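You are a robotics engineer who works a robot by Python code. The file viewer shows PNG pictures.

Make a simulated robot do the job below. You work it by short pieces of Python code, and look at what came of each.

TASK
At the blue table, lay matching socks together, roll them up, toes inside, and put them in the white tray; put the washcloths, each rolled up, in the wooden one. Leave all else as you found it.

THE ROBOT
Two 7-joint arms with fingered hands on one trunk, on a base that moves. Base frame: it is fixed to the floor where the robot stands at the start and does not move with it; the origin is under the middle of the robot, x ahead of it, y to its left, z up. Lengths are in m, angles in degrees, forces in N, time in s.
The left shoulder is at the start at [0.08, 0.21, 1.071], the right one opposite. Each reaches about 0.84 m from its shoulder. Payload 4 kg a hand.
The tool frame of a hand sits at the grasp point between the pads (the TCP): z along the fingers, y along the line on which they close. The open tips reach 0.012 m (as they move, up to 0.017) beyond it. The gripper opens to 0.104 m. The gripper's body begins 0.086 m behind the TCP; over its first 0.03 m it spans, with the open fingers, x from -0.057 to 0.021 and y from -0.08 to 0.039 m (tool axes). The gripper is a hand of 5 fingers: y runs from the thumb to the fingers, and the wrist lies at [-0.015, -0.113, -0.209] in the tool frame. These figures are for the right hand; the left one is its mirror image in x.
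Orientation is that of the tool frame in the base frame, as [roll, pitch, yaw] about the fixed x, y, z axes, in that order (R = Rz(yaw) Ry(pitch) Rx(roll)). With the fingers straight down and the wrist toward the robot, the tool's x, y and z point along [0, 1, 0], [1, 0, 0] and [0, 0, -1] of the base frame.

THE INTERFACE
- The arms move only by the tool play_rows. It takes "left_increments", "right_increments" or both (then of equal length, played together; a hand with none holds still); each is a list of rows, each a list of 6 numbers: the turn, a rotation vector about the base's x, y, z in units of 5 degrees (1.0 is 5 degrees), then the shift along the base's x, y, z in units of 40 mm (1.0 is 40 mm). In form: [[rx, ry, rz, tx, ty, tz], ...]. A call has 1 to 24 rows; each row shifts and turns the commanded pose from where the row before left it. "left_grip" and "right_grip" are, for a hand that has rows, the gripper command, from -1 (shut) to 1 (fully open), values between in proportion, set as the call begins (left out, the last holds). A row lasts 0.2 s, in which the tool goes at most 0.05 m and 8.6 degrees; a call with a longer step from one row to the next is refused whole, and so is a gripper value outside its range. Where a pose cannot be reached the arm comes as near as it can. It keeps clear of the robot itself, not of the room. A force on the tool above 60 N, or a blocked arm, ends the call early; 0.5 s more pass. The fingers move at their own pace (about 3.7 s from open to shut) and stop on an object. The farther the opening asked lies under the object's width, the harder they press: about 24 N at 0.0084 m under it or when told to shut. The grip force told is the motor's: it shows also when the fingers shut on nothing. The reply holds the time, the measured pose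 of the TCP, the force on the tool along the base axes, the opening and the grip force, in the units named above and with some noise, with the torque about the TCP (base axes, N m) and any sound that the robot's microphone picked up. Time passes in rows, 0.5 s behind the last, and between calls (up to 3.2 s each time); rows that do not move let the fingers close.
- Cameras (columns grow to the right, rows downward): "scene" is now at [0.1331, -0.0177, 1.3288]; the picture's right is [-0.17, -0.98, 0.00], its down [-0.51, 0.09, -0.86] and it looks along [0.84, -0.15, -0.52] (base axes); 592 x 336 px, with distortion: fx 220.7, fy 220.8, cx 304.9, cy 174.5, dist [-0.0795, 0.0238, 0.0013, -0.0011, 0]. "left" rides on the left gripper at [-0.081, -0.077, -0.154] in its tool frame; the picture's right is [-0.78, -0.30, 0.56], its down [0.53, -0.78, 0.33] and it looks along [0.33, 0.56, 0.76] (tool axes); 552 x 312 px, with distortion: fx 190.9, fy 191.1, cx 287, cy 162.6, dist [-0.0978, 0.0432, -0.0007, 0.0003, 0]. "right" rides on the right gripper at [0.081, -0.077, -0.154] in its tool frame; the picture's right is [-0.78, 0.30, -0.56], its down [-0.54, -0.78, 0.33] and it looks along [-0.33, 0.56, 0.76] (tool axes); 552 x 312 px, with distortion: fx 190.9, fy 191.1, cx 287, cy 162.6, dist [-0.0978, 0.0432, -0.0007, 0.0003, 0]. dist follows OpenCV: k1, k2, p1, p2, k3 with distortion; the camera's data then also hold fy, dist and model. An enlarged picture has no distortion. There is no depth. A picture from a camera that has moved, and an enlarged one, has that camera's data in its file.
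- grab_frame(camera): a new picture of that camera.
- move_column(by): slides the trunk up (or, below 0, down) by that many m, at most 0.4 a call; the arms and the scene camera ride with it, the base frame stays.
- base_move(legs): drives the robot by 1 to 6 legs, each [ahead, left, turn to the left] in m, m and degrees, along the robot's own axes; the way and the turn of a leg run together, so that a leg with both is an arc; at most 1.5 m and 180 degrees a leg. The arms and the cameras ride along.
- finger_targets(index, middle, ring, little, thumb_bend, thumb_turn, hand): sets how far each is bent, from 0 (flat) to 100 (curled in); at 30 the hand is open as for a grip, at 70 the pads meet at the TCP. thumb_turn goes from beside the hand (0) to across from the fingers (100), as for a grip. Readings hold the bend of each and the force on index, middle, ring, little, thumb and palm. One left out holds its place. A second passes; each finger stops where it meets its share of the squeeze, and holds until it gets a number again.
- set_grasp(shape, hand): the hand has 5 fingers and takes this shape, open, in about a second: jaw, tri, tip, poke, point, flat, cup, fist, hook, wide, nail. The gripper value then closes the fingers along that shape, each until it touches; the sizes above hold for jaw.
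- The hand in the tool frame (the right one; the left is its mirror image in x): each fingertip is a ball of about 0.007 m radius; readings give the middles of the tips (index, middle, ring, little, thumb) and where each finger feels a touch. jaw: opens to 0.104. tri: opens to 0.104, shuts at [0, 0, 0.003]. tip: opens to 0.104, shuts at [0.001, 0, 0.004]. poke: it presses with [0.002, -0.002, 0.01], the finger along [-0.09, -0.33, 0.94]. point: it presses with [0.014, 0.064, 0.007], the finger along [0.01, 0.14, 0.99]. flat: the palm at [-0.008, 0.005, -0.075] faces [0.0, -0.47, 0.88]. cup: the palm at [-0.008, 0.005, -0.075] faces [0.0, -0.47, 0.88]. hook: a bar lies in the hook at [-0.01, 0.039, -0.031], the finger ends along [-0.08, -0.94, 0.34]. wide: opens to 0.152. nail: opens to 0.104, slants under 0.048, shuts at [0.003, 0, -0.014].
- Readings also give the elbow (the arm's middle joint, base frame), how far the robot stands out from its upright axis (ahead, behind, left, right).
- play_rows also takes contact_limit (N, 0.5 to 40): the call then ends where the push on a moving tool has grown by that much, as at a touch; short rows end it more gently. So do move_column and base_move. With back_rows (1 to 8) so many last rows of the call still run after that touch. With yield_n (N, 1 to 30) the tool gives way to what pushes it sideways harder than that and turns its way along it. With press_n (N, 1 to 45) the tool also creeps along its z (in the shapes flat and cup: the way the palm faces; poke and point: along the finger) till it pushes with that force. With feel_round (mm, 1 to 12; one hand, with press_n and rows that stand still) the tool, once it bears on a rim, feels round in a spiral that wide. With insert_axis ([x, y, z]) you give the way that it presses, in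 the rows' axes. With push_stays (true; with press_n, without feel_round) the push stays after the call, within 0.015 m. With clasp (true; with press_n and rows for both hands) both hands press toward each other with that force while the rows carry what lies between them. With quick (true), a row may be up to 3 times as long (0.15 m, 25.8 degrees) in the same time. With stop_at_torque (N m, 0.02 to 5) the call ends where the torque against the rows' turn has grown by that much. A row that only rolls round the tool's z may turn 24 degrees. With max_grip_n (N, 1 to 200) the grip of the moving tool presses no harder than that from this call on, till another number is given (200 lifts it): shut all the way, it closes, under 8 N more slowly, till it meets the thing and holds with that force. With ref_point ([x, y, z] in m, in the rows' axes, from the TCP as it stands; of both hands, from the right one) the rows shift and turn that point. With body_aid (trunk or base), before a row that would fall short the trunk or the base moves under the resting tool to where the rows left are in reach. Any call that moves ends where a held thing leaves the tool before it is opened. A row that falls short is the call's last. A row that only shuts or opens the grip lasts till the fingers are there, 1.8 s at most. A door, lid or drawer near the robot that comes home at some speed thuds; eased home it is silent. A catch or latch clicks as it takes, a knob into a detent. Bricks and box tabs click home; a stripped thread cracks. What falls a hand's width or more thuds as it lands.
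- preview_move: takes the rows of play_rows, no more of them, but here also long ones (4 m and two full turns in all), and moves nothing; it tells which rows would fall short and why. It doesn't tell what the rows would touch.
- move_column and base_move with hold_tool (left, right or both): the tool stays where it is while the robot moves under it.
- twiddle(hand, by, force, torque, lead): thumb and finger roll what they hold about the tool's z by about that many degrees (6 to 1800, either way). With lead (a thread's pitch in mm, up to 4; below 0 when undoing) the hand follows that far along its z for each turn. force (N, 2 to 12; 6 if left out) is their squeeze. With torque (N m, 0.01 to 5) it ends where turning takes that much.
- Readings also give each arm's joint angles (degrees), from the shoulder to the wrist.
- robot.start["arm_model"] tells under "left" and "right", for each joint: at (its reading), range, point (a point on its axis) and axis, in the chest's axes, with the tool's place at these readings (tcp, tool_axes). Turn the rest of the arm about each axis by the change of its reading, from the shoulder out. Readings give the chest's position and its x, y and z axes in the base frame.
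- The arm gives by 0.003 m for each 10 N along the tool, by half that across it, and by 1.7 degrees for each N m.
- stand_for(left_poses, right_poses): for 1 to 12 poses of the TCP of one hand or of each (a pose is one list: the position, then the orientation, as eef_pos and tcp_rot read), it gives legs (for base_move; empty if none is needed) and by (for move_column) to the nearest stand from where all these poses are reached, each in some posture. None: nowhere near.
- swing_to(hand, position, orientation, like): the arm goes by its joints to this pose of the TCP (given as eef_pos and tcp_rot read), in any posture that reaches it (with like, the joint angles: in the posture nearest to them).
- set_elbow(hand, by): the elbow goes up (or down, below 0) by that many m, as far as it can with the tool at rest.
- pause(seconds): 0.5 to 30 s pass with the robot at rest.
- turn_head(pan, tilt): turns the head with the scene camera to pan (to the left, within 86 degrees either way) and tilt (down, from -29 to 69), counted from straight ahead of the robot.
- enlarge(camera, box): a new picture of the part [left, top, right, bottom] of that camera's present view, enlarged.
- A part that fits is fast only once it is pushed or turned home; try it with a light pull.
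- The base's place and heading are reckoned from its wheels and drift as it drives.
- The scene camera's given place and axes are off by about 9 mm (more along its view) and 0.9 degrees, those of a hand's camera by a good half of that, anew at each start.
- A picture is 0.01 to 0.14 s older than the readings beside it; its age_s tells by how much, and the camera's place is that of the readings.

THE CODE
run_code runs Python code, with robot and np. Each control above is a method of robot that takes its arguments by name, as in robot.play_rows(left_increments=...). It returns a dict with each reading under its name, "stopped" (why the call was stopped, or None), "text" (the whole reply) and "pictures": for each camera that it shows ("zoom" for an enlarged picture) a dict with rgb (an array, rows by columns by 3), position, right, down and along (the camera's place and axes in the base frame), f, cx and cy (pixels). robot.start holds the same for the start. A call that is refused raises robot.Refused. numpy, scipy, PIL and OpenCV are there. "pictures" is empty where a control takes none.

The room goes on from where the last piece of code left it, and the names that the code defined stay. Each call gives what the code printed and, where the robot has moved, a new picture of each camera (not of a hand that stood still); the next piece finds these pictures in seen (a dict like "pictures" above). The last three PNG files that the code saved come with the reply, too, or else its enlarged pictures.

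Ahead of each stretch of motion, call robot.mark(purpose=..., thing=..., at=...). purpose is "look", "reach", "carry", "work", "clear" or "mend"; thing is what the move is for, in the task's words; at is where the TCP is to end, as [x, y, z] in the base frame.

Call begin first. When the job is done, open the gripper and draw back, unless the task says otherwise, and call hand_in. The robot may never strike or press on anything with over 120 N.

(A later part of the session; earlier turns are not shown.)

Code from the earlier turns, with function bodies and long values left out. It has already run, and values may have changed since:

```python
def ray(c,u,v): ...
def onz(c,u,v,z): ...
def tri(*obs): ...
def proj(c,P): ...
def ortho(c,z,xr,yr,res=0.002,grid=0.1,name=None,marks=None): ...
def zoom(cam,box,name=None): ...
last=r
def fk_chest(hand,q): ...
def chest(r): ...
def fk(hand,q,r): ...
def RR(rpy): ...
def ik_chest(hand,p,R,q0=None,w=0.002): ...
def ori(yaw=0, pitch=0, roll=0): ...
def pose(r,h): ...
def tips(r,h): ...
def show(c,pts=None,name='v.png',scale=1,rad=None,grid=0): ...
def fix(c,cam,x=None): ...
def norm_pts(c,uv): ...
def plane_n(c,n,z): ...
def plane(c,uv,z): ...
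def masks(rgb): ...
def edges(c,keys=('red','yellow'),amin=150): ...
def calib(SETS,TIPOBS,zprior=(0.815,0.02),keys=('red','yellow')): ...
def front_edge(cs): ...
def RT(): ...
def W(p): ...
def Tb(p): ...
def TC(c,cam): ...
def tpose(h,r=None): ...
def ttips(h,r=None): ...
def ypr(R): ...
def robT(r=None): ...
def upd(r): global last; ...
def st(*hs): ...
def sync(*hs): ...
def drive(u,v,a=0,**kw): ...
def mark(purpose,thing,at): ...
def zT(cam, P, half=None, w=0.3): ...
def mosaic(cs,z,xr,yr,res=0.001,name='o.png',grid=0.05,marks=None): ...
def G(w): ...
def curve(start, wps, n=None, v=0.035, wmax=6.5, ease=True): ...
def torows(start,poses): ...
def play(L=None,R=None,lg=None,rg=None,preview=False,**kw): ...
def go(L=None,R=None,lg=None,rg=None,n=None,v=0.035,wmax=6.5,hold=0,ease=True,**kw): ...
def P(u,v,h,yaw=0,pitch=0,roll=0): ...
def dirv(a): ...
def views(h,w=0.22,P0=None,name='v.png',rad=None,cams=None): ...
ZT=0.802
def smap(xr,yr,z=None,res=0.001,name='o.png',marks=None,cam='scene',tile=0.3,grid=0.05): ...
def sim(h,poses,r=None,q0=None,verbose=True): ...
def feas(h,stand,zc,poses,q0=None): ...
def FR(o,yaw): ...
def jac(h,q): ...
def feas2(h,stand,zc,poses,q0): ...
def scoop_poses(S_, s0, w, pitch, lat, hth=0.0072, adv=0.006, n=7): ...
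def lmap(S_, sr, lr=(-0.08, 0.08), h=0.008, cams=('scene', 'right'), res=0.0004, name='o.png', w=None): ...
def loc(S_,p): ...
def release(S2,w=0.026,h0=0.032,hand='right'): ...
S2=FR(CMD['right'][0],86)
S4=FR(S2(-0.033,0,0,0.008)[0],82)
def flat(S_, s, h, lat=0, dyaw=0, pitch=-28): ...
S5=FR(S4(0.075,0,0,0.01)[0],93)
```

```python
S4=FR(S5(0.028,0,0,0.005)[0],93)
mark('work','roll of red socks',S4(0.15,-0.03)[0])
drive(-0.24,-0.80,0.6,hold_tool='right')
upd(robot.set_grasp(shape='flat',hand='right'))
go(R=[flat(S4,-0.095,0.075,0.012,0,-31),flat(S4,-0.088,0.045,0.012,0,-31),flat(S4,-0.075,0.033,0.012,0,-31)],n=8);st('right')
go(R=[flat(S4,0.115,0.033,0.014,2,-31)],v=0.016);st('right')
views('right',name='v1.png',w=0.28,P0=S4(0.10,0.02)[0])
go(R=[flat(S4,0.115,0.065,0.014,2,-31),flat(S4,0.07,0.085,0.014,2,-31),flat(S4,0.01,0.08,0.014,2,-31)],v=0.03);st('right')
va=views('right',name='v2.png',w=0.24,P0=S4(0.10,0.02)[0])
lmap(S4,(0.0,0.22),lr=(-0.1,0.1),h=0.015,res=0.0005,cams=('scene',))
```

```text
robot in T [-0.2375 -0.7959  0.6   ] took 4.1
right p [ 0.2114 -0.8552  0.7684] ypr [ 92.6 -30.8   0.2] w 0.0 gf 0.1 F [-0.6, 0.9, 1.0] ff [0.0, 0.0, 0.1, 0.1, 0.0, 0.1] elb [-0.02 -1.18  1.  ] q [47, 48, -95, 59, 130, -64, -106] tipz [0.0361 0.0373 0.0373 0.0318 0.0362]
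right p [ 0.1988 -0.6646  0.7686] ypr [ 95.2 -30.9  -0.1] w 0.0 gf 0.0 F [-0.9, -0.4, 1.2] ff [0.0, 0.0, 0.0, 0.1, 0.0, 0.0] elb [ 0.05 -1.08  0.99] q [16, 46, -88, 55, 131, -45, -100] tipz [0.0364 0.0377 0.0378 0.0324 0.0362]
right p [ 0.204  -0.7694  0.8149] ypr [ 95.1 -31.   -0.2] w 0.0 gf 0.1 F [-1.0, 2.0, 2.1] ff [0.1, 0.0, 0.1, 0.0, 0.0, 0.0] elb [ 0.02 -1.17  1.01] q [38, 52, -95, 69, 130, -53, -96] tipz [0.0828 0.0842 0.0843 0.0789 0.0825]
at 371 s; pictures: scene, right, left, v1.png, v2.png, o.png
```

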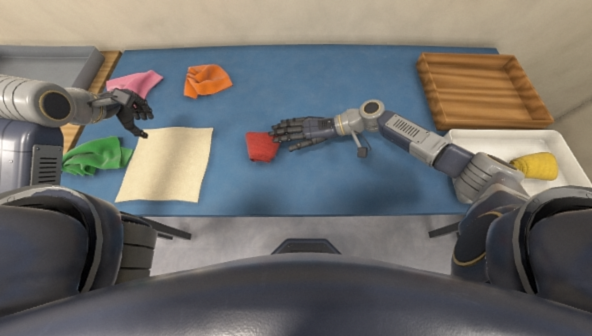

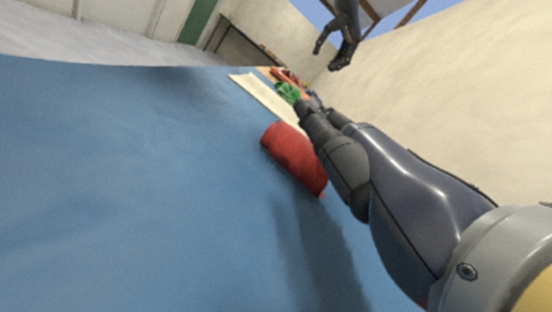

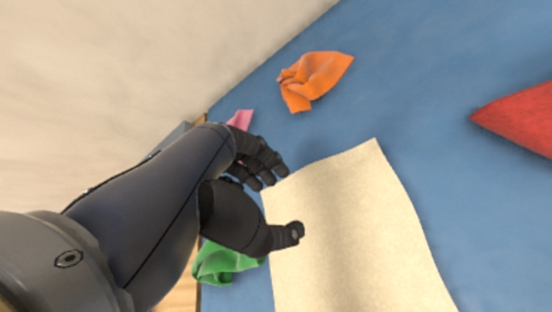

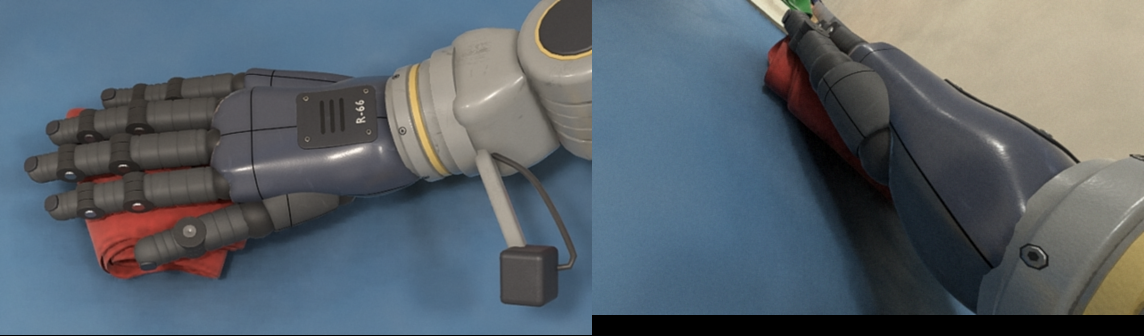

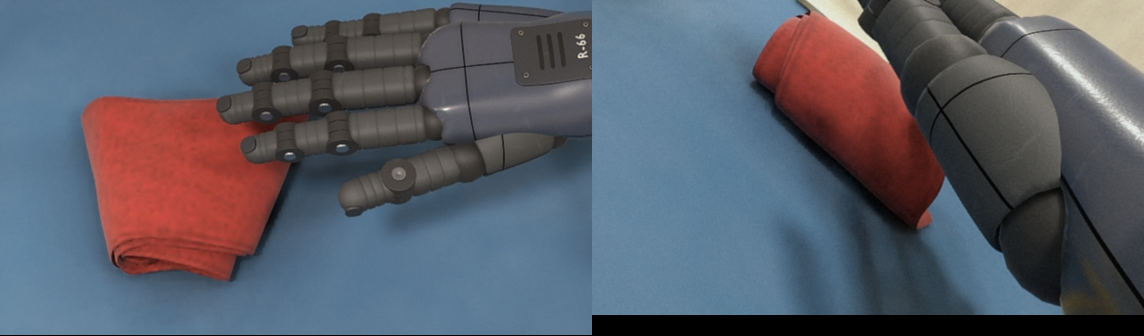

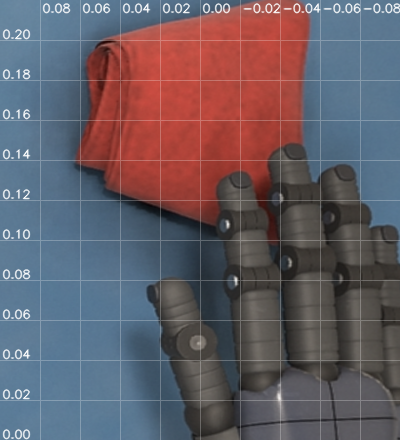

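```python
def rscoop_poses(S_,s0,w,pitch,lat,hf=0.0085,adv=0.008,n=9):
    # fingers start 0.011 ahead of the front edge s0 and slide back along the surface while the hand shuts
    a=np.radians(pitch);out=[]
    for f in np.r_[0,np.clip(np.arange(1,n+1)/max(1,(w/0.028/0.2+0.5)),0,1)]:
        y=(w*(1-f)+0.015)/2
        out.append(S_(s0+0.011-(w+0.015)/2*np.cos(a)+0.003*np.sin(a)-adv*f,hf+y*np.sin(a)+0.004*np.cos(a),pitch,lat))
    return out
ps=rscoop_poses(S4,0.211,0.048,17,0.016,hf=0.009,n=10)
mark('mend','roll of red socks',ps[0][0])
go(R=[S4(0.10,0.09,-12,0.016)],n=6)
upd(robot.set_grasp(shape='jaw',hand='right'))
go(R=[S4(0.17,0.075,10,0.016),S4(0.2,0.048,17,0.016),ps[0]],rg=G(0.048),n=11);st('right')
views('right',name='v1.png',w=0.2)
play(R=ps[1:],rg=-1,max_grip_n=6);st('right')
views('right',name='v2.png',w=0.2)
go(R=[S4(0.165,0.05,8,0.016),S4(0.115,0.078,-12,0.016),S4(0.05,0.036,-35,0.016)],n=14);st('right')
views('right',name='v3.png',w=0.24,P0=S4(0.08,0.02)[0]);
```

```text
right p [ 0.1954 -0.6206  0.8248] ypr [93.  17.3  0.1] w 0.047 gf 0.1 F [-1.0, 0.4, 1.6] ff [0.1, 0.0, 0.0, 0.0, 0.1, 0.0] elb [ 0.13 -0.93  1.18] q [-18, 85, -116, 53, 113, -48, -29] tipz [0.0106 0.0098 0.0134 0.0248 0.0301]
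right p [ 0.1955 -0.6288  0.8206] ypr [92.9 17.3  0.1] w 0.0 gf 5.8 F [-0.5, 1.6, 7.7] ff [0.0, 0.0, 0.0, 0.1, 0.0, 0.0] elb [ 0.13 -0.94  1.18] q [-16, 85, -116, 54, 112, -48, -29] tipz [0.0144 0.0138 0.0194 0.0299 0.0218]
right p [ 0.2029 -0.7644  0.8389] ypr [ 93.2 -34.9  -0.1] w 0.0 gf 5.7 F [-0.8, 0.0, 1.9] ff [0.0, 0.0, 0.0, 0.0, 0.0, 0.0] elb [ 0.01 -1.17  1.01] q [41, 50, -94, 72, 130, -53, -94] tipz [0.0359 0.0345 0.0372 0.0483 0.0243]
at 383 s; pictures: scene, right, v1.png, v2.png, v3.png
```

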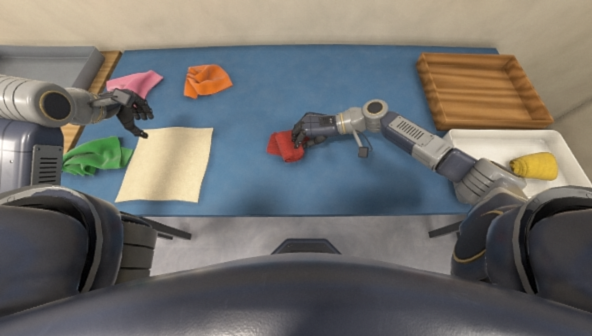

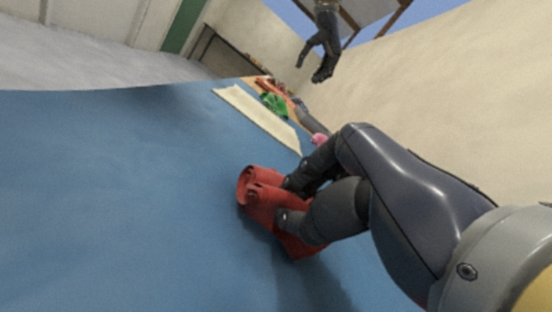

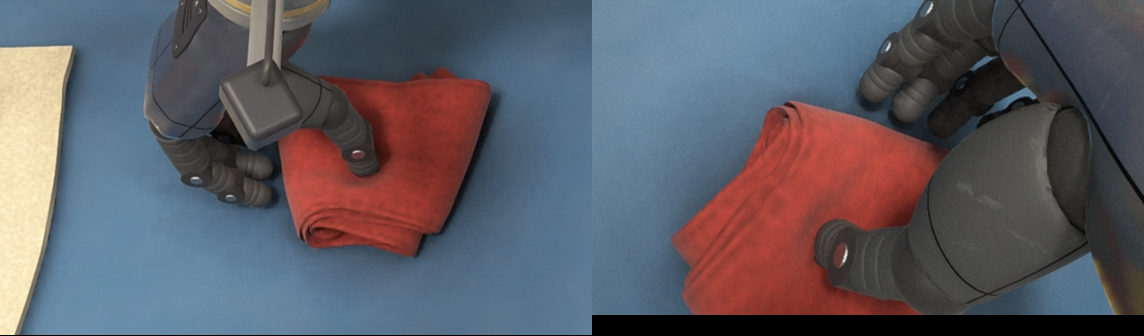

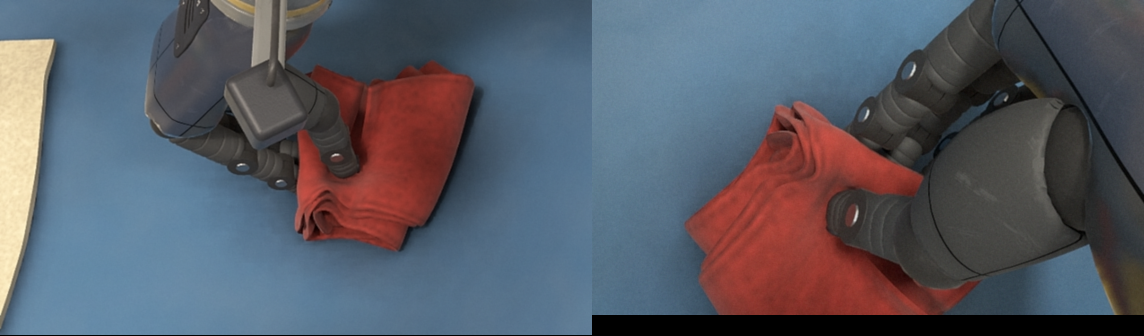

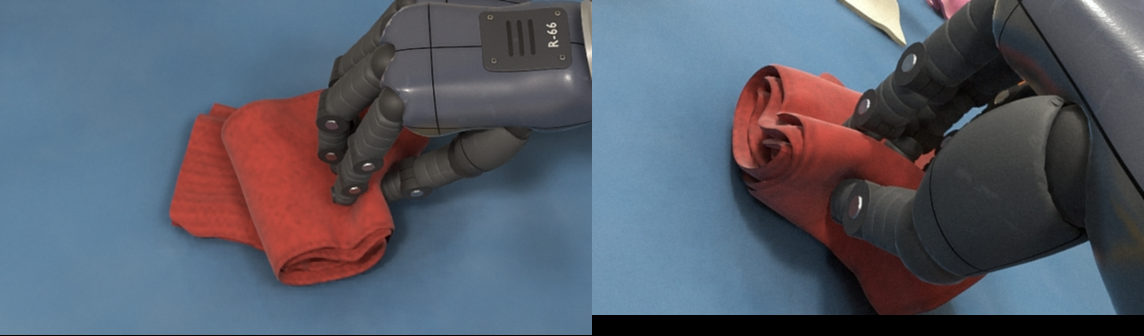

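```python
play(R=[S4(0.049,0.038,-35,0.016),S4(0.044,0.039,-35,0.016),S4(0.034,0.04,-35,0.016),S4(0.024,0.046,-33,0.016),S4(0.02,0.06,-30,0.016)],rg=G(0.03))
go(R=[S4(0.03,0.078,-20,0.016),S4(0.06,0.08,0,0.016)],n=6);st('right')
lmap(S4,(-0.02,0.22),lr=(-0.1,0.12),h=0.01,res=0.0005)
views('right',name='v3.png',w=0.24,P0=S4(0.08,0.02)[0]);
```

```text
right p [ 0.2024 -0.7542  0.8816] ypr [93.1  0.1  0. ] w 0.0302 gf 0.1 F [-1.8, 1.0, 0.2] ff [0.0, 0.1, 0.0, 0.0, 0.0, 0.0] elb [ 0.11 -1.13  1.18] q [22, 86, -108, 84, 114, -42, -44] tipz [0.0756 0.0758 0.0793 0.0911 0.0766]
at 386 s; pictures: scene, right, o.png, v3.png
```

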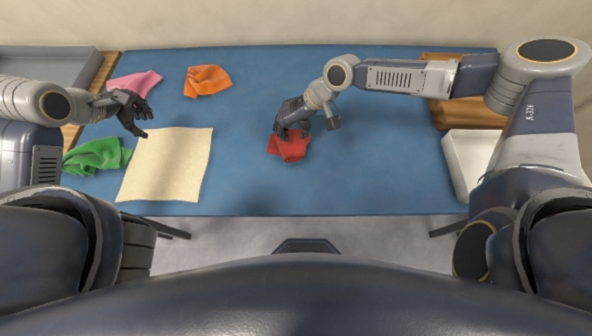

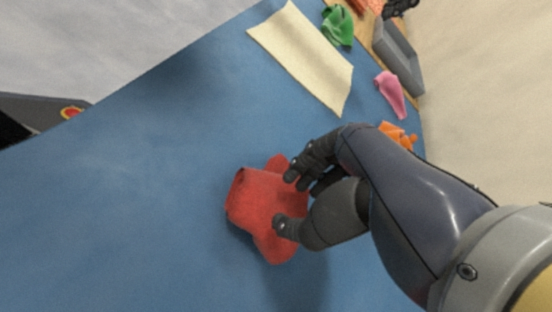

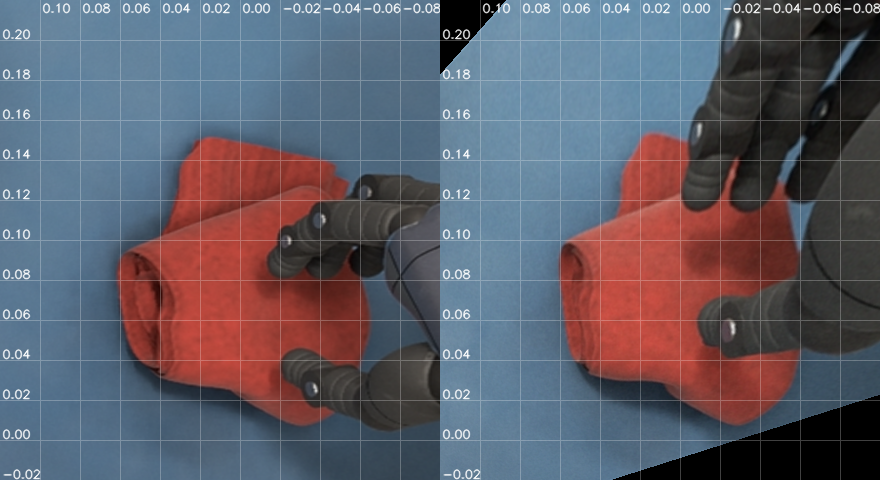

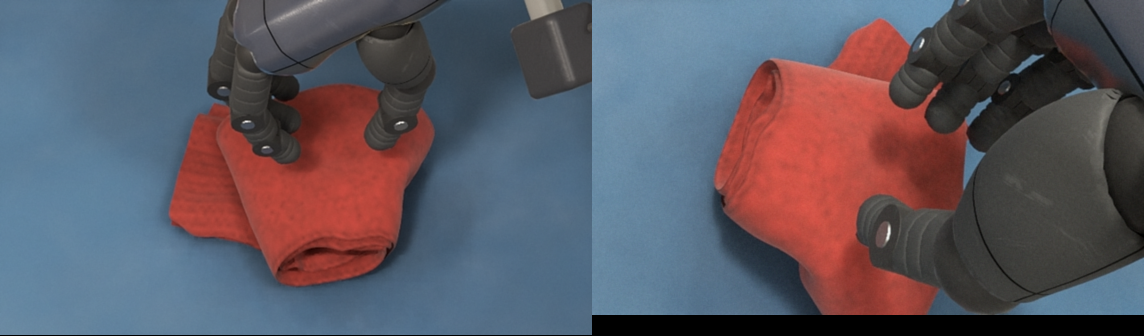

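```python
MT=np.array([0.0114,0.101,-0.0136])
def Ltip(p,h,yaw,pitch=-8):
    R=ori(yaw,pitch);return (np.array([p[0],p[1],ZT+h])-R@MT,R)
pin=S4(0.137,0,0,-0.004)[0]
mark('mend','red socks',Ltip(pin,0.0095,-70)[0])
upd(robot.set_elbow(hand='right',by=-0.12))
upd(robot.set_grasp(shape='flat',hand='left'));print(last['left_fingertips'])
wl=[Ltip(pin+[-0.02,0.08,0],0.10,-50),Ltip(pin+[-0.003,0.008,0],0.035,-70),Ltip(pin,0.0095,-70)]
wr=[S4(0.06,0.07,-20,0.006),S4(0.088,0.052,-22,0.006)]
sim('left',wl)
go(L=wl,R=wr,rg=-1,max_grip_n=5,n=17);st()
views('right',name='v3.png',w=0.26,P0=S4(0.10,0.02)[0]);
```

```text
[[-0.0111, 0.0906, -0.0193], [0.0099, 0.1001, -0.0127], [0.0316, 0.0894, -0.0161], [0.054, 0.0704, -0.0313], [-0.0447, 0.0534, -0.0465]]
left [ 0.126 -0.53   0.874] [-50.  -8.   0.] err 0.0002 0.1 elb [-0.24 -0.4   0.98] wr [ 0.05 -0.41  1.07] [106  42 -92 112  78 -75 -50]
left [ 0.171 -0.581  0.809] [-70.  -8.   0.] err 0.0001 0.0 elb [-0.16 -0.39  0.97] wr [ 0.14 -0.44  1.  ] [ 82  41 -89  93  82 -72 -67]
left [ 0.174 -0.589  0.784] [-70.  -8.   0.] err 0.0 0.0 elb [-0.16 -0.4   0.97] wr [ 0.14 -0.45  0.98] [ 81  39 -91  89  81 -70 -70]
left p [ 0.1737 -0.5899  0.7838] ypr [-70.   -8.1  -0. ] w 0.096 gf 0.0 F [-0.5, -0.6, 1.2] ff [0.1, 0.1, 0.0, 0.0, 0.0, 0.1] elb [-0.16 -0.43  0.94] q [81, 31, -83, 90, 73, -77, -72] tipz [0.0201 0.0165 0.0187 0.0282 0.0367]
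right p [ 0.2111 -0.7262  0.8541] ypr [ 92.9 -21.8   0.1] w 0.0 gf 4.7 F [-0.7, 0.6, -1.0] ff [0.1, 0.0, 0.0, 0.1, 0.1, 0.0] elb [ 0.03 -1.13  0.99] q [29, 47, -77, 77, 97, -56, -66] tipz [0.0492 0.0505 0.0521 0.0646 0.0468]
at 395 s; pictures: scene, right, left, v3.png
```

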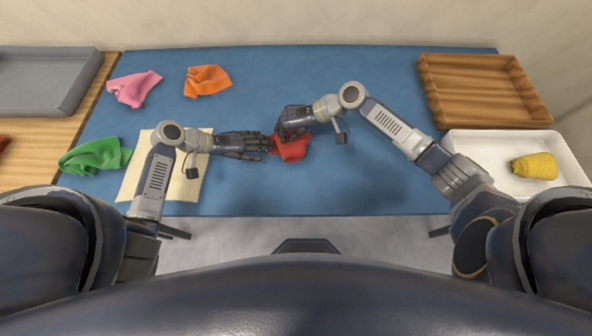

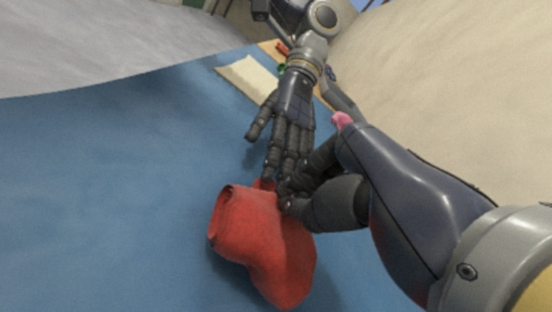

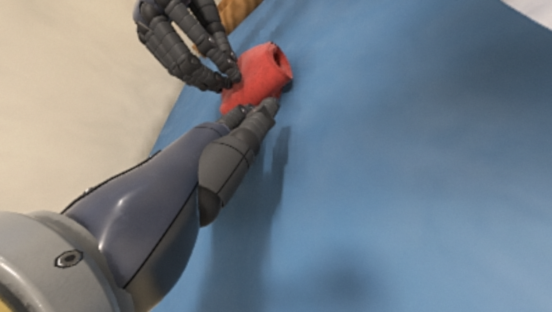

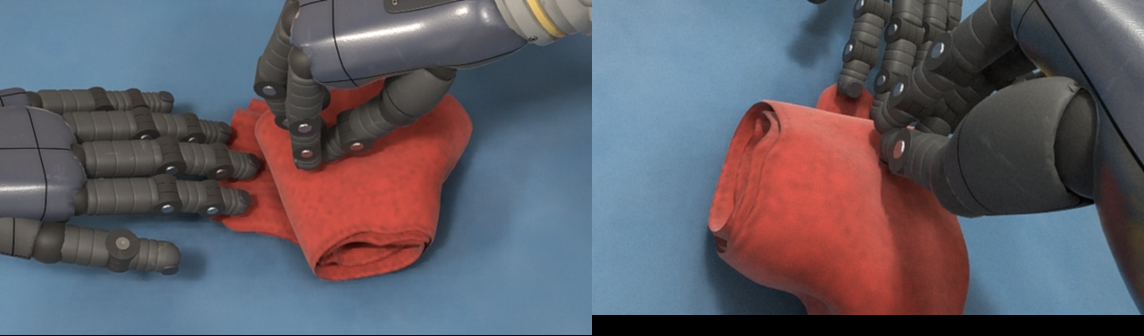

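```python
print(last['left_fingertips']);MT=np.array(last['left_fingertips'][1])
go(L=[Ltip(pin,0.0085,-70)],R=[S4(0.088,0.027,-22,0.006)],n=4);st()
go(R=[S4(-0.04,0.025,-22,0.006)],v=0.018);st()
views('right',name='v3.png',w=0.3,P0=S4(0.03,0.02)[0]);
```

```text
[[-0.0116, 0.0959, -0.025], [0.0101, 0.1058, -0.02], [0.0331, 0.0975, -0.0234], [0.0551, 0.0758, -0.0361], [-0.0404, 0.0576, -0.0473]]
left p [ 0.1734 -0.5861  0.7765] ypr [-70.   -8.2  -0. ] w 0.096 gf 0.1 F [0.1, -0.1, 1.1] ff [0.0, 0.0, 0.0, 0.0, 0.1, 0.1] elb [-0.16 -0.43  0.94] q [82, 31, -83, 88, 73, -77, -74] tipz [0.0129 0.0098 0.0116 0.021  0.0295]
right p [ 0.2109 -0.7266  0.8296] ypr [ 92.9 -21.8   0.1] w 0.0 gf 5.0 F [-0.4, 0.0, 2.8] ff [0.1, 0.0, 0.0, 0.0, 0.1, 0.1] elb [ 0.02 -1.12  0.98] q [28, 45, -77, 73, 97, -56, -70] tipz [0.0247 0.026  0.0276 0.0401 0.0223]
left p [ 0.1733 -0.5861  0.776 ] ypr [-70.   -8.1  -0. ] w 0.096 gf 0.1 F [0.3, -0.4, 0.7] ff [0.1, 0.1, 0.0, 0.0, 0.0, 0.0] elb [-0.16 -0.43  0.94] q [82, 32, -84, 88, 74, -76, -73] tipz [0.0123 0.008  0.0109 0.0204 0.0289]
right p [ 0.218  -0.8547  0.8276] ypr [ 92.9 -21.8   0.1] w 0.0 gf 5.3 F [-1.0, 0.0, 1.8] ff [0.0, 0.0, 0.1, 0.0, 0.0, 0.0] elb [-0.03 -1.17  0.98] q [47, 44, -78, 74, 101, -71, -82] tipz [0.0227 0.024  0.0256 0.0381 0.0211]
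at 403 s; pictures: scene, right, left, v3.png
```

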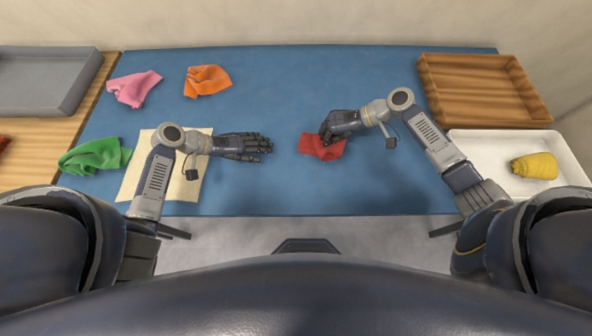

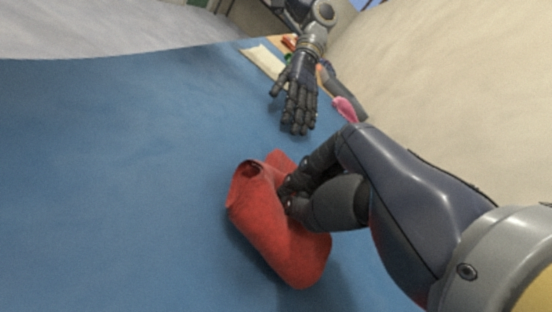

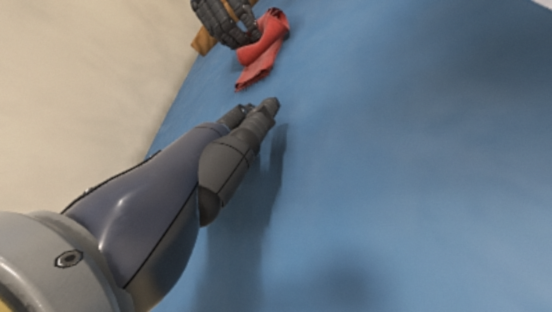

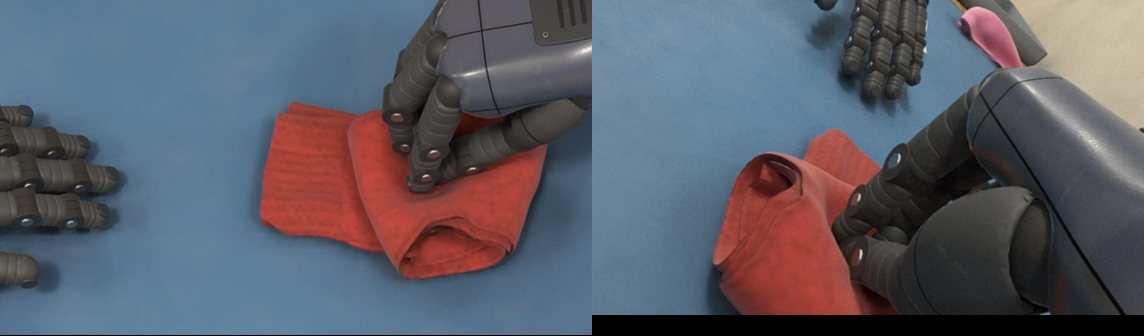

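```python
lmap(S4,(-0.14,0.1),lr=(-0.1,0.12),h=0.006,res=0.0005,cams=('scene',))
pin=S4(0.024,0,0,-0.008)[0]
go(L=[Ltip(S4(0.12,0,0,-0.004)[0],0.025,-70),Ltip(S4(0.035,0,0,-0.008)[0],0.028,-70),Ltip(pin,0.012,-70),Ltip(pin,0.003,-70)],R=[S4(-0.04,0.06,-22,0.006)],n=9);st()
print(last['left_fingertips'])
views('right',name='v3.png',w=0.26,P0=S4(-0.02,0.02)[0]);
```

```text
left p [ 0.1837 -0.6998  0.7718] ypr [-70.   -8.6   0.1] w 0.096 gf 0.0 F [1.0, 0.0, 3.3] ff [0.0, 0.0, 0.1, 0.0, 0.1, 0.0] elb [-0.13 -0.46  0.93] q [68, 26, -86, 92, 64, -66, -59] tipz [0.0088 0.0067 0.0079 0.0169 0.0251]
right p [ 0.2182 -0.8546  0.8616] ypr [ 92.9 -21.8   0.1] w 0.0 gf 3.1 F [1.1, 0.1, 1.7] ff [0.0, 0.0, 0.0, 0.0, 0.1, 0.0] elb [-0.02 -1.18  0.99] q [48, 48, -77, 78, 102, -72, -76] tipz [0.0564 0.0566 0.0615 0.0726 0.0548]
[[-0.0116, 0.0959, -0.025], [0.0108, 0.1083, -0.0209], [0.0331, 0.0982, -0.0236], [0.0551, 0.0758, -0.0361], [-0.0404, 0.0576, -0.0473]]
at 405 s; pictures: scene, right, left, o.png, v3.png
```

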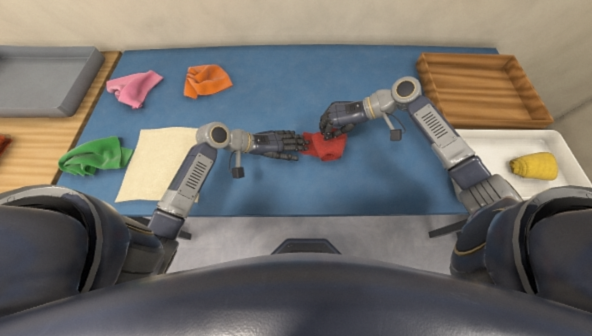

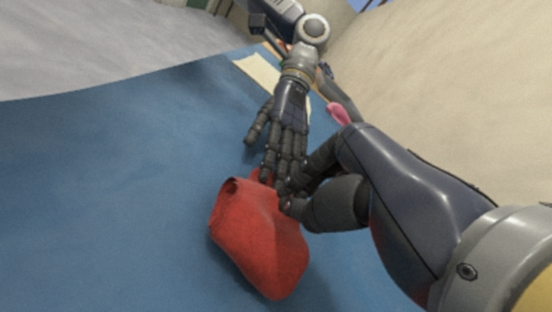

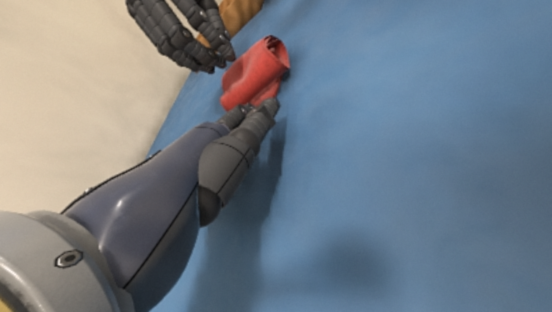

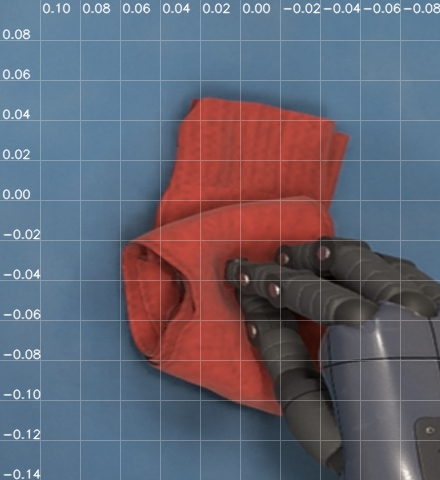

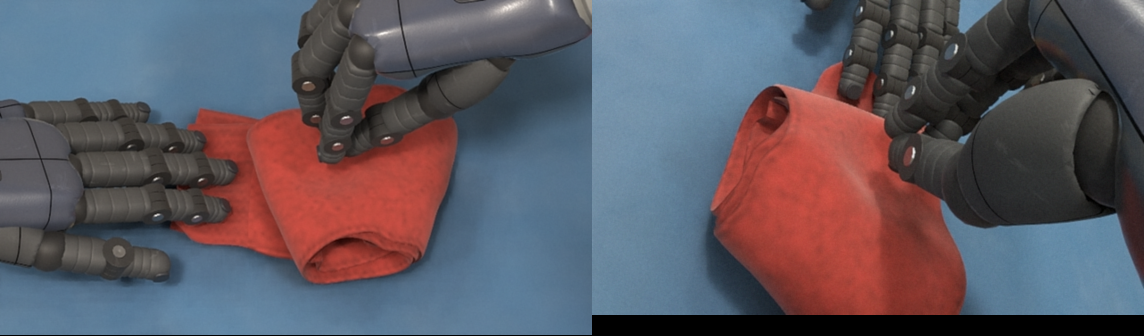

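```python
go(L=[Ltip(pin,-0.001,-70)],R=[S4(-0.012,0.05,-24,0.006),S4(-0.012,0.03,-24,0.006)],n=5);st()
go(R=[S4(-0.06,0.033,-24,0.006),S4(-0.13,0.028,-22,0.006)],v=0.018);st()
views('right',name='v3.png',w=0.3,P0=S4(-0.07,0.02)[0]);
```

```text
left p [ 0.1842 -0.7007  0.7701] ypr [-70.1  -9.3   0.2] w 0.0 gf 0.0 F [-0.2, 0.7, 7.2] ff [0.1, 0.0, 0.0, 0.1, 0.0, 0.0] elb [-0.14 -0.46  0.93] q [69, 25, -86, 91, 64, -66, -60] tipz [0.0077 0.0065 0.0074 0.0162 0.0239]
right p [ 0.2157 -0.8261  0.8321] ypr [ 92.9 -24.1   0.2] w 0.0 gf 4.7 F [1.3, 0.4, 2.6] ff [0.0, 0.0, 0.0, 0.1, 0.0, 0.0] elb [-0.02 -1.16  0.98] q [44, 43, -76, 74, 101, -69, -80] tipz [0.0277 0.0279 0.0297 0.0411 0.0253]
left p [ 0.1844 -0.7013  0.7709] ypr [-70.   -9.6   0.3] w 0.0 gf 0.0 F [0.2, -0.6, 7.5] ff [0.0, 0.0, 0.0, 0.0, 0.0, 0.1] elb [-0.14 -0.46  0.93] q [69, 25, -86, 91, 64, -66, -61] tipz [0.0089 0.0064 0.0087 0.0174 0.0249]
right p [ 0.2228 -0.9454  0.8297] ypr [ 92.7 -22.2   0.2] w 0.0 gf 4.8 F [-0.3, 0.1, 1.2] ff [0.0, 0.0, 0.0, 0.0, 0.1, 0.1] elb [-0.05 -1.19  0.99] q [55, 47, -76, 68, 105, -81, -90] tipz [0.0252 0.0254 0.0273 0.0388 0.023 ]
at 412 s; pictures: scene, right, v3.png
```

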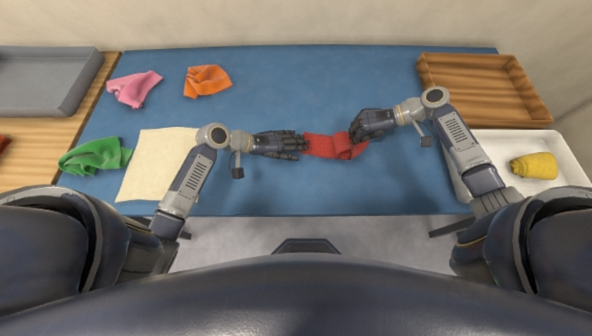

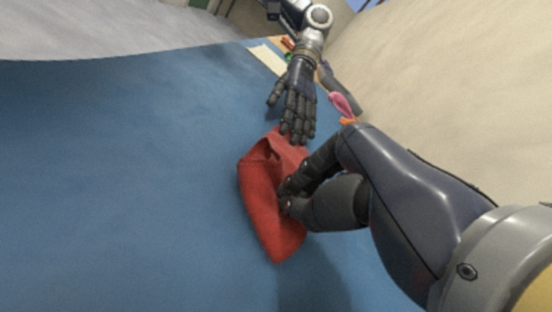

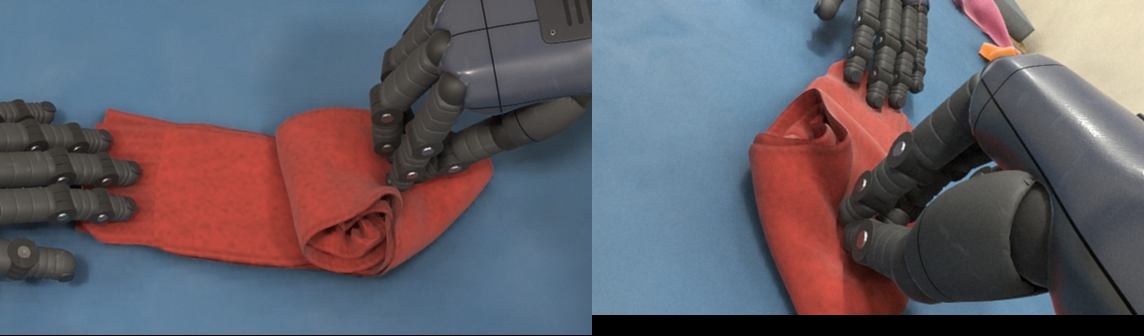

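```python
go(R=[S4(-0.128,0.068,-22,0.006),S4(-0.06,0.066,-18,0.006),S4(-0.048,0.024,-15,0.008)],n=9);st('right')
go(R=[S4(-0.12,0.023,-15,0.008,-8),S4(-0.17,0.022,-15,0.022,-28)],v=0.018);st()
views('right',name='v3.png',w=0.34,P0=S4(-0.15,0.02,0,0.02)[0]);
```

```text
right p [ 0.2158 -0.8623  0.8259] ypr [ 92.9 -15.1   0.2] w 0.0 gf 5.1 F [-0.6, 0.2, 1.5] ff [0.1, 0.1, 0.1, 0.0, 0.0, 0.0] elb [-0.02 -1.18  0.99] q [47, 48, -80, 77, 96, -70, -75] tipz [0.0199 0.02   0.0246 0.0368 0.0197]
left p [ 0.1844 -0.7012  0.7714] ypr [-70.   -9.8   0.3] w 0.0 gf 0.1 F [0.2, -2.0, 7.0] ff [0.0, 0.0, 0.0, 0.1, 0.0, 0.0] elb [-0.14 -0.46  0.93] q [69, 25, -86, 91, 65, -66, -61] tipz [0.0094 0.0058 0.0095 0.0182 0.0256]
right p [ 0.209  -0.9852  0.8243] ypr [ 65.2 -15.3  -0.1] w 0.0 gf 5.5 F [0.4, 2.4, 2.6] ff [0.0, 0.0, 0.0, 0.0, 0.0, 0.0] elb [-0.14 -1.2   0.97] q [80, 41, -88, 91, 87, -65, -66] tipz [0.0194 0.0185 0.0233 0.0338 0.0176]
at 417 s; pictures: scene, right, left, v3.png
```

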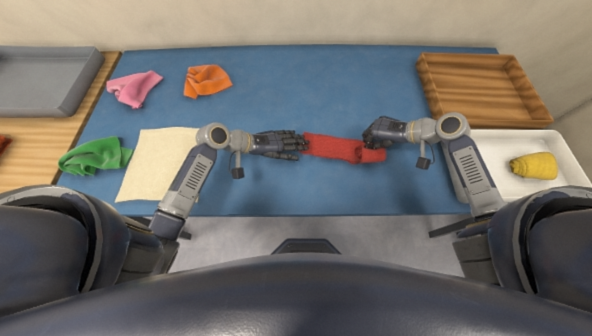

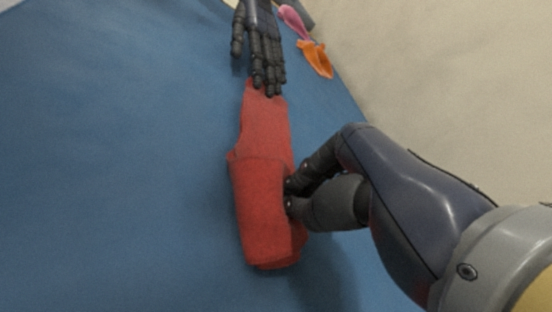

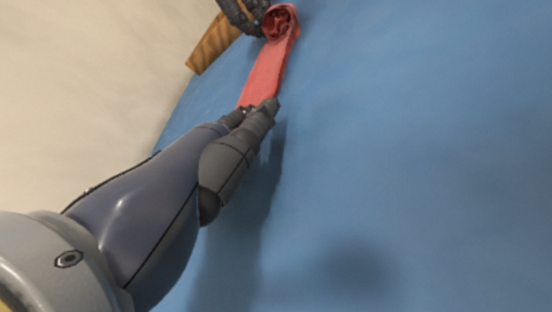

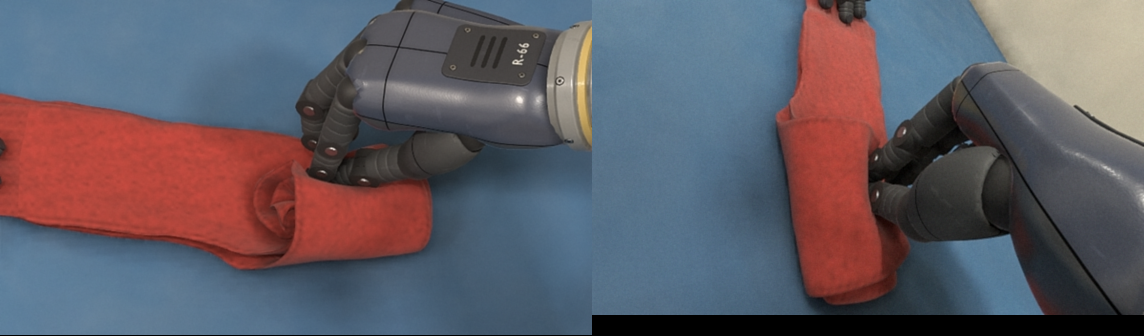

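```python
go(R=[P(0.222,-0.985,0.05,58,-12),P(0.235,-0.995,0.08,35,-8)],rg=G(0.03),n=7);st('right')
cs=smap((0.03,0.33),(-1.15,-0.65),tile=0.3,res=0.0005,z=ZT+0.008)
views('right',name='v3.png',w=0.22,P0=[0.18,-0.99,0.82],cams=('left','right'));
```

```text
right p [ 0.2357 -0.995   0.8816] ypr [35.1 -7.9 -0.1] w 0.0294 gf 0.1 F [-0.9, 0.9, 0.6] ff [0.0, 0.1, 0.0, 0.1, 0.0, 0.0] elb [-0.13 -1.21  0.98] q [78, 44, -86, 108, 55, -62, -13] tipz [0.0796 0.079  0.0826 0.0951 0.0735]
at 419 s; pictures: scene, right, o.png, v3.png
```

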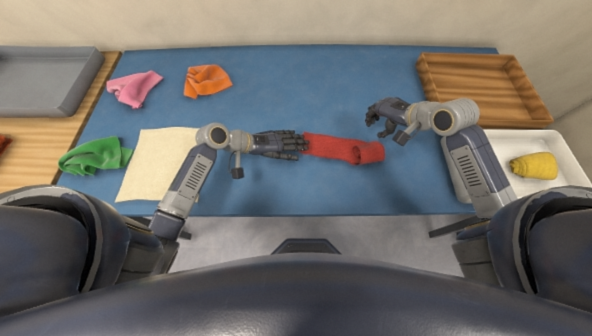

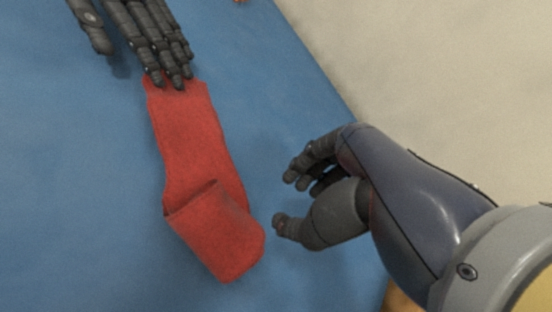

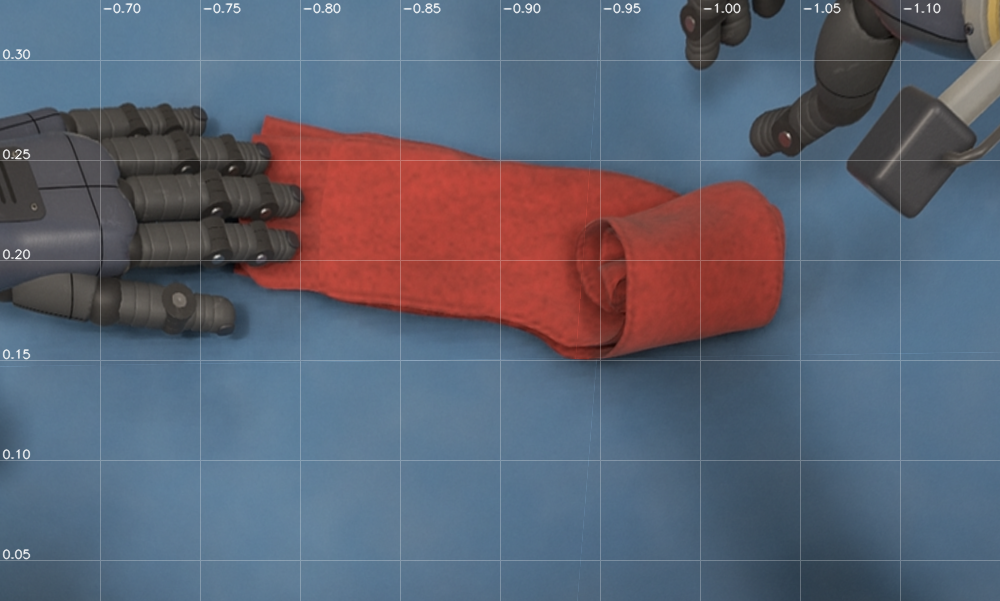

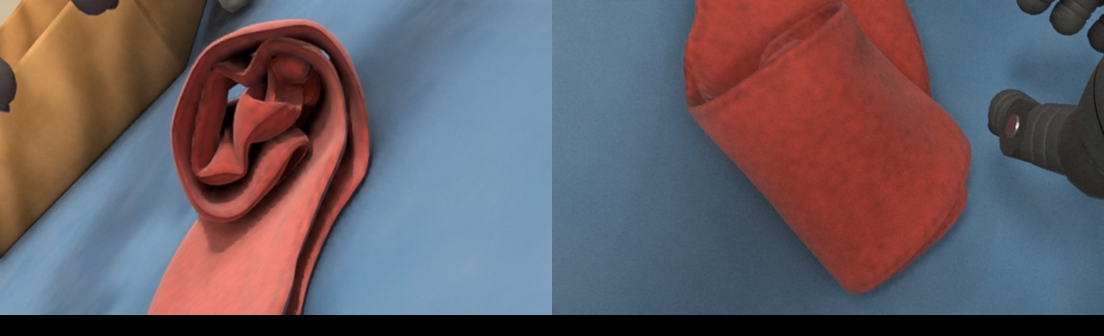

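```python
S6=FR((0.19,-0.992),22)
mark('mend','red socks',S6(-0.09,0.02)[0])
go(R=[S6(0.052,0.06,-6,0.0),S6(0.05,0.022,-6,0.0)],rg=-1,max_grip_n=5,n=6);st('right')
sim('right',[S6(-0.02,0.02,0),S6(-0.075,0.02,8,0,8)])
go(R=[S6(-0.02,0.02,0),S6(-0.07,0.019,8,0,8)],v=0.016);st()
views('right',name='v3.png',w=0.3,P0=S6(-0.08,0.02)[0]);
```

```text
right p [ 0.2377 -0.973   0.8234] ypr [22.3 -6.  -0. ] w 0.0 gf 3.0 F [-1.1, 1.2, 0.9] ff [0.1, 0.1, 0.0, 0.0, 0.1, 0.0] elb [-0.14 -1.17  0.95] q [78, 33, -95, 106, 31, -58, 3] tipz [0.018  0.0179 0.0206 0.0342 0.0181]
right [ 0.171 -0.999  0.822] [22.  0.  0.] err 0.0001 0.0 elb [-0.19 -1.2   0.97] wr [ 0.07 -1.06  1.03] [  93   38 -108  115   34  -63    5]
right [ 0.12  -1.02   0.822] [30.  8.  0.] err 0.0 0.0 elb [-0.2  -1.22  0.99] wr [ 0.06 -1.07  1.04] [  97   46 -110  118   44  -68   -3]
left p [ 0.1843 -0.7016  0.7711] ypr [-70.2  -9.6   0.3] w 0.0 gf 0.0 F [-0.5, -2.8, 7.0] ff [0.0, 0.0, 0.0, 0.1, 0.0, 0.0] elb [-0.14 -0.46  0.93] q [69, 25, -86, 91, 65, -66, -61] tipz [0.0088 0.0062 0.0089 0.0176 0.0251]
right p [ 0.1264 -1.018   0.8199] ypr [29.8  8.2 -0.1] w 0.0 gf 5.0 F [-0.3, 2.1, 2.1] ff [0.0, 0.0, 0.0, 0.1, 0.1, 0.1] elb [-0.2  -1.21  0.98] q [96, 43, -109, 118, 43, -70, -4] tipz [0.0138 0.0151 0.016  0.0294 0.0174]
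at 425 s; pictures: scene, right, v3.png
```

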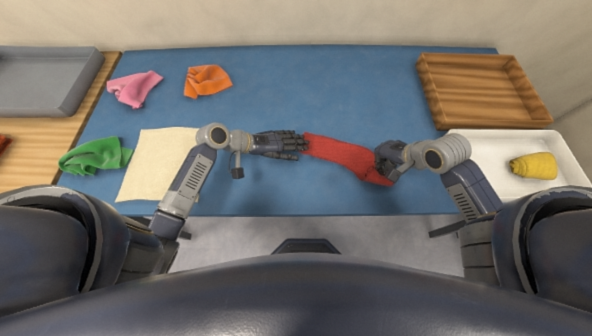

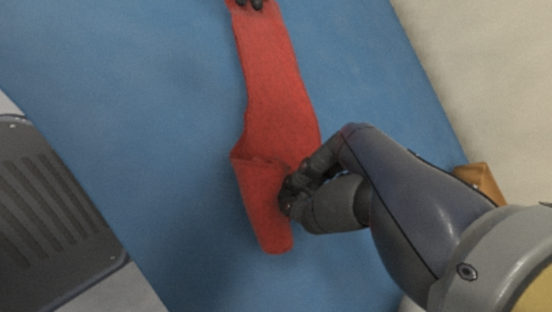

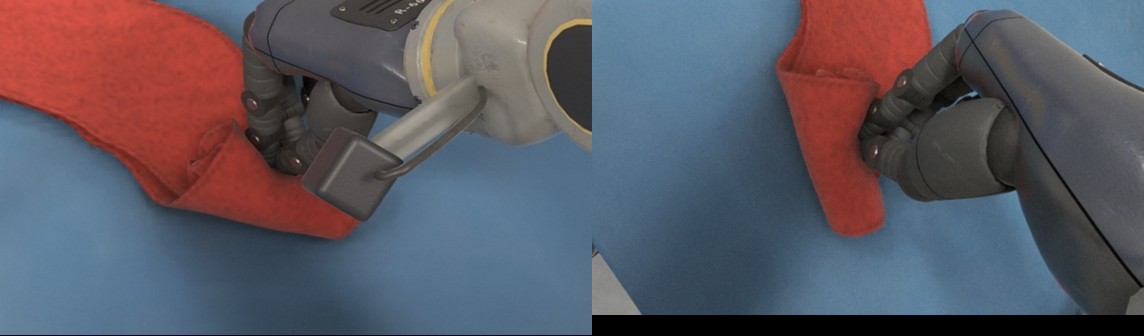

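```python
go(R=[P(0.14,-1.012,0.045,30,8),P(0.165,-1.01,0.085,30,4)],rg=G(0.03),n=6);st('right')
cs=smap((0.0,0.3),(-1.15,-0.7),tile=0.3,res=0.0005,z=ZT+0.008)
views('right',name='v3.png',w=0.22,P0=[0.10,-1.0,0.82],cams=('left','right'));
```

```text
right p [ 0.1666 -1.0094  0.8864] ypr [29.9  4.1 -0.1] w 0.029 gf 0.0 F [-1.0, 0.5, 0.0] ff [0.0, 0.0, 0.0, 0.0, 0.0, 0.1] elb [-0.15 -1.22  0.99] q [82, 46, -90, 119, 50, -77, 0] tipz [0.079  0.0794 0.0829 0.0942 0.0835]
at 427 s; pictures: scene, right, o.png, v3.png
```

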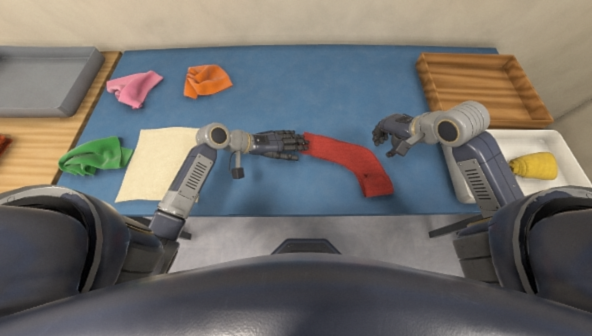

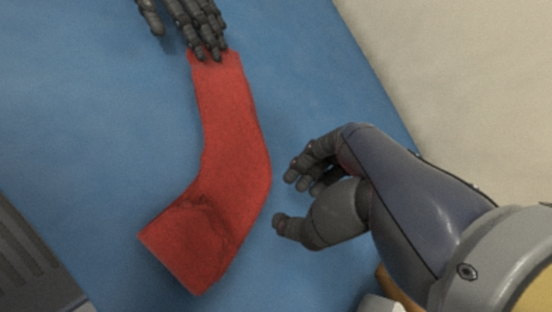

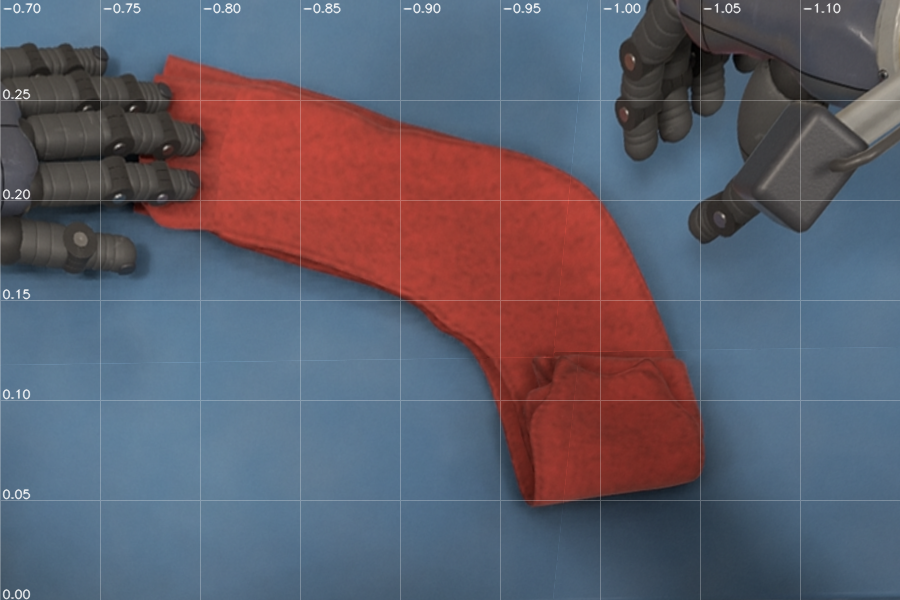

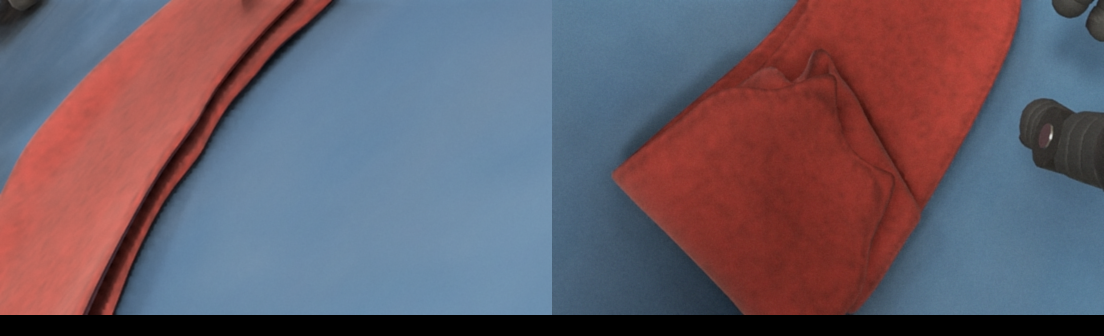

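```python
S_=FR((0.053,-1.008),16)
mark('reach','folded toes of the red socks',S_(0.01,0.02)[0])
go(L=[Ltip(pin,0.03,-70),Ltip([0.16,-0.83],0.06,-70)],R=[S_(0.04,0.075,-6,0.004)],n=7)
drive(-0.41,-0.90,0.6,hold_tool='both');st()
lmap(S_,(-0.04,0.22),lr=(-0.09,0.13),h=0.006,res=0.0005)
```

```text
robot in T [-0.4159 -0.9054  0.9   ] took 4.9
left p [ 0.1145 -0.736   0.8274] ypr [-69.7  -8.1  -0. ] w 0.0 gf 0.0 F [-1.1, -1.9, 1.4] ff [0.0, 0.0, 0.0, 0.0, 0.0, 0.1] elb [-0.21 -0.52  0.98] q [47, 45, -65, 73, 79, -71, -63] tipz [0.0632 0.0594 0.0626 0.0718 0.0803]
right p [ 0.092  -0.9897  0.8758] ypr [16.6 -5.9 -0.3] w 0.0291 gf 0.0 F [-1.2, -0.1, 0.9] ff [0.0, 0.1, 0.0, 0.0, 0.0, 0.0] elb [-0.2  -1.28  0.99] q [48, 45, -86, 107, 21, -69, 38] tipz [0.0722 0.0728 0.0762 0.088  0.069 ]
at 433 s; pictures: scene, right, left, o.png
```

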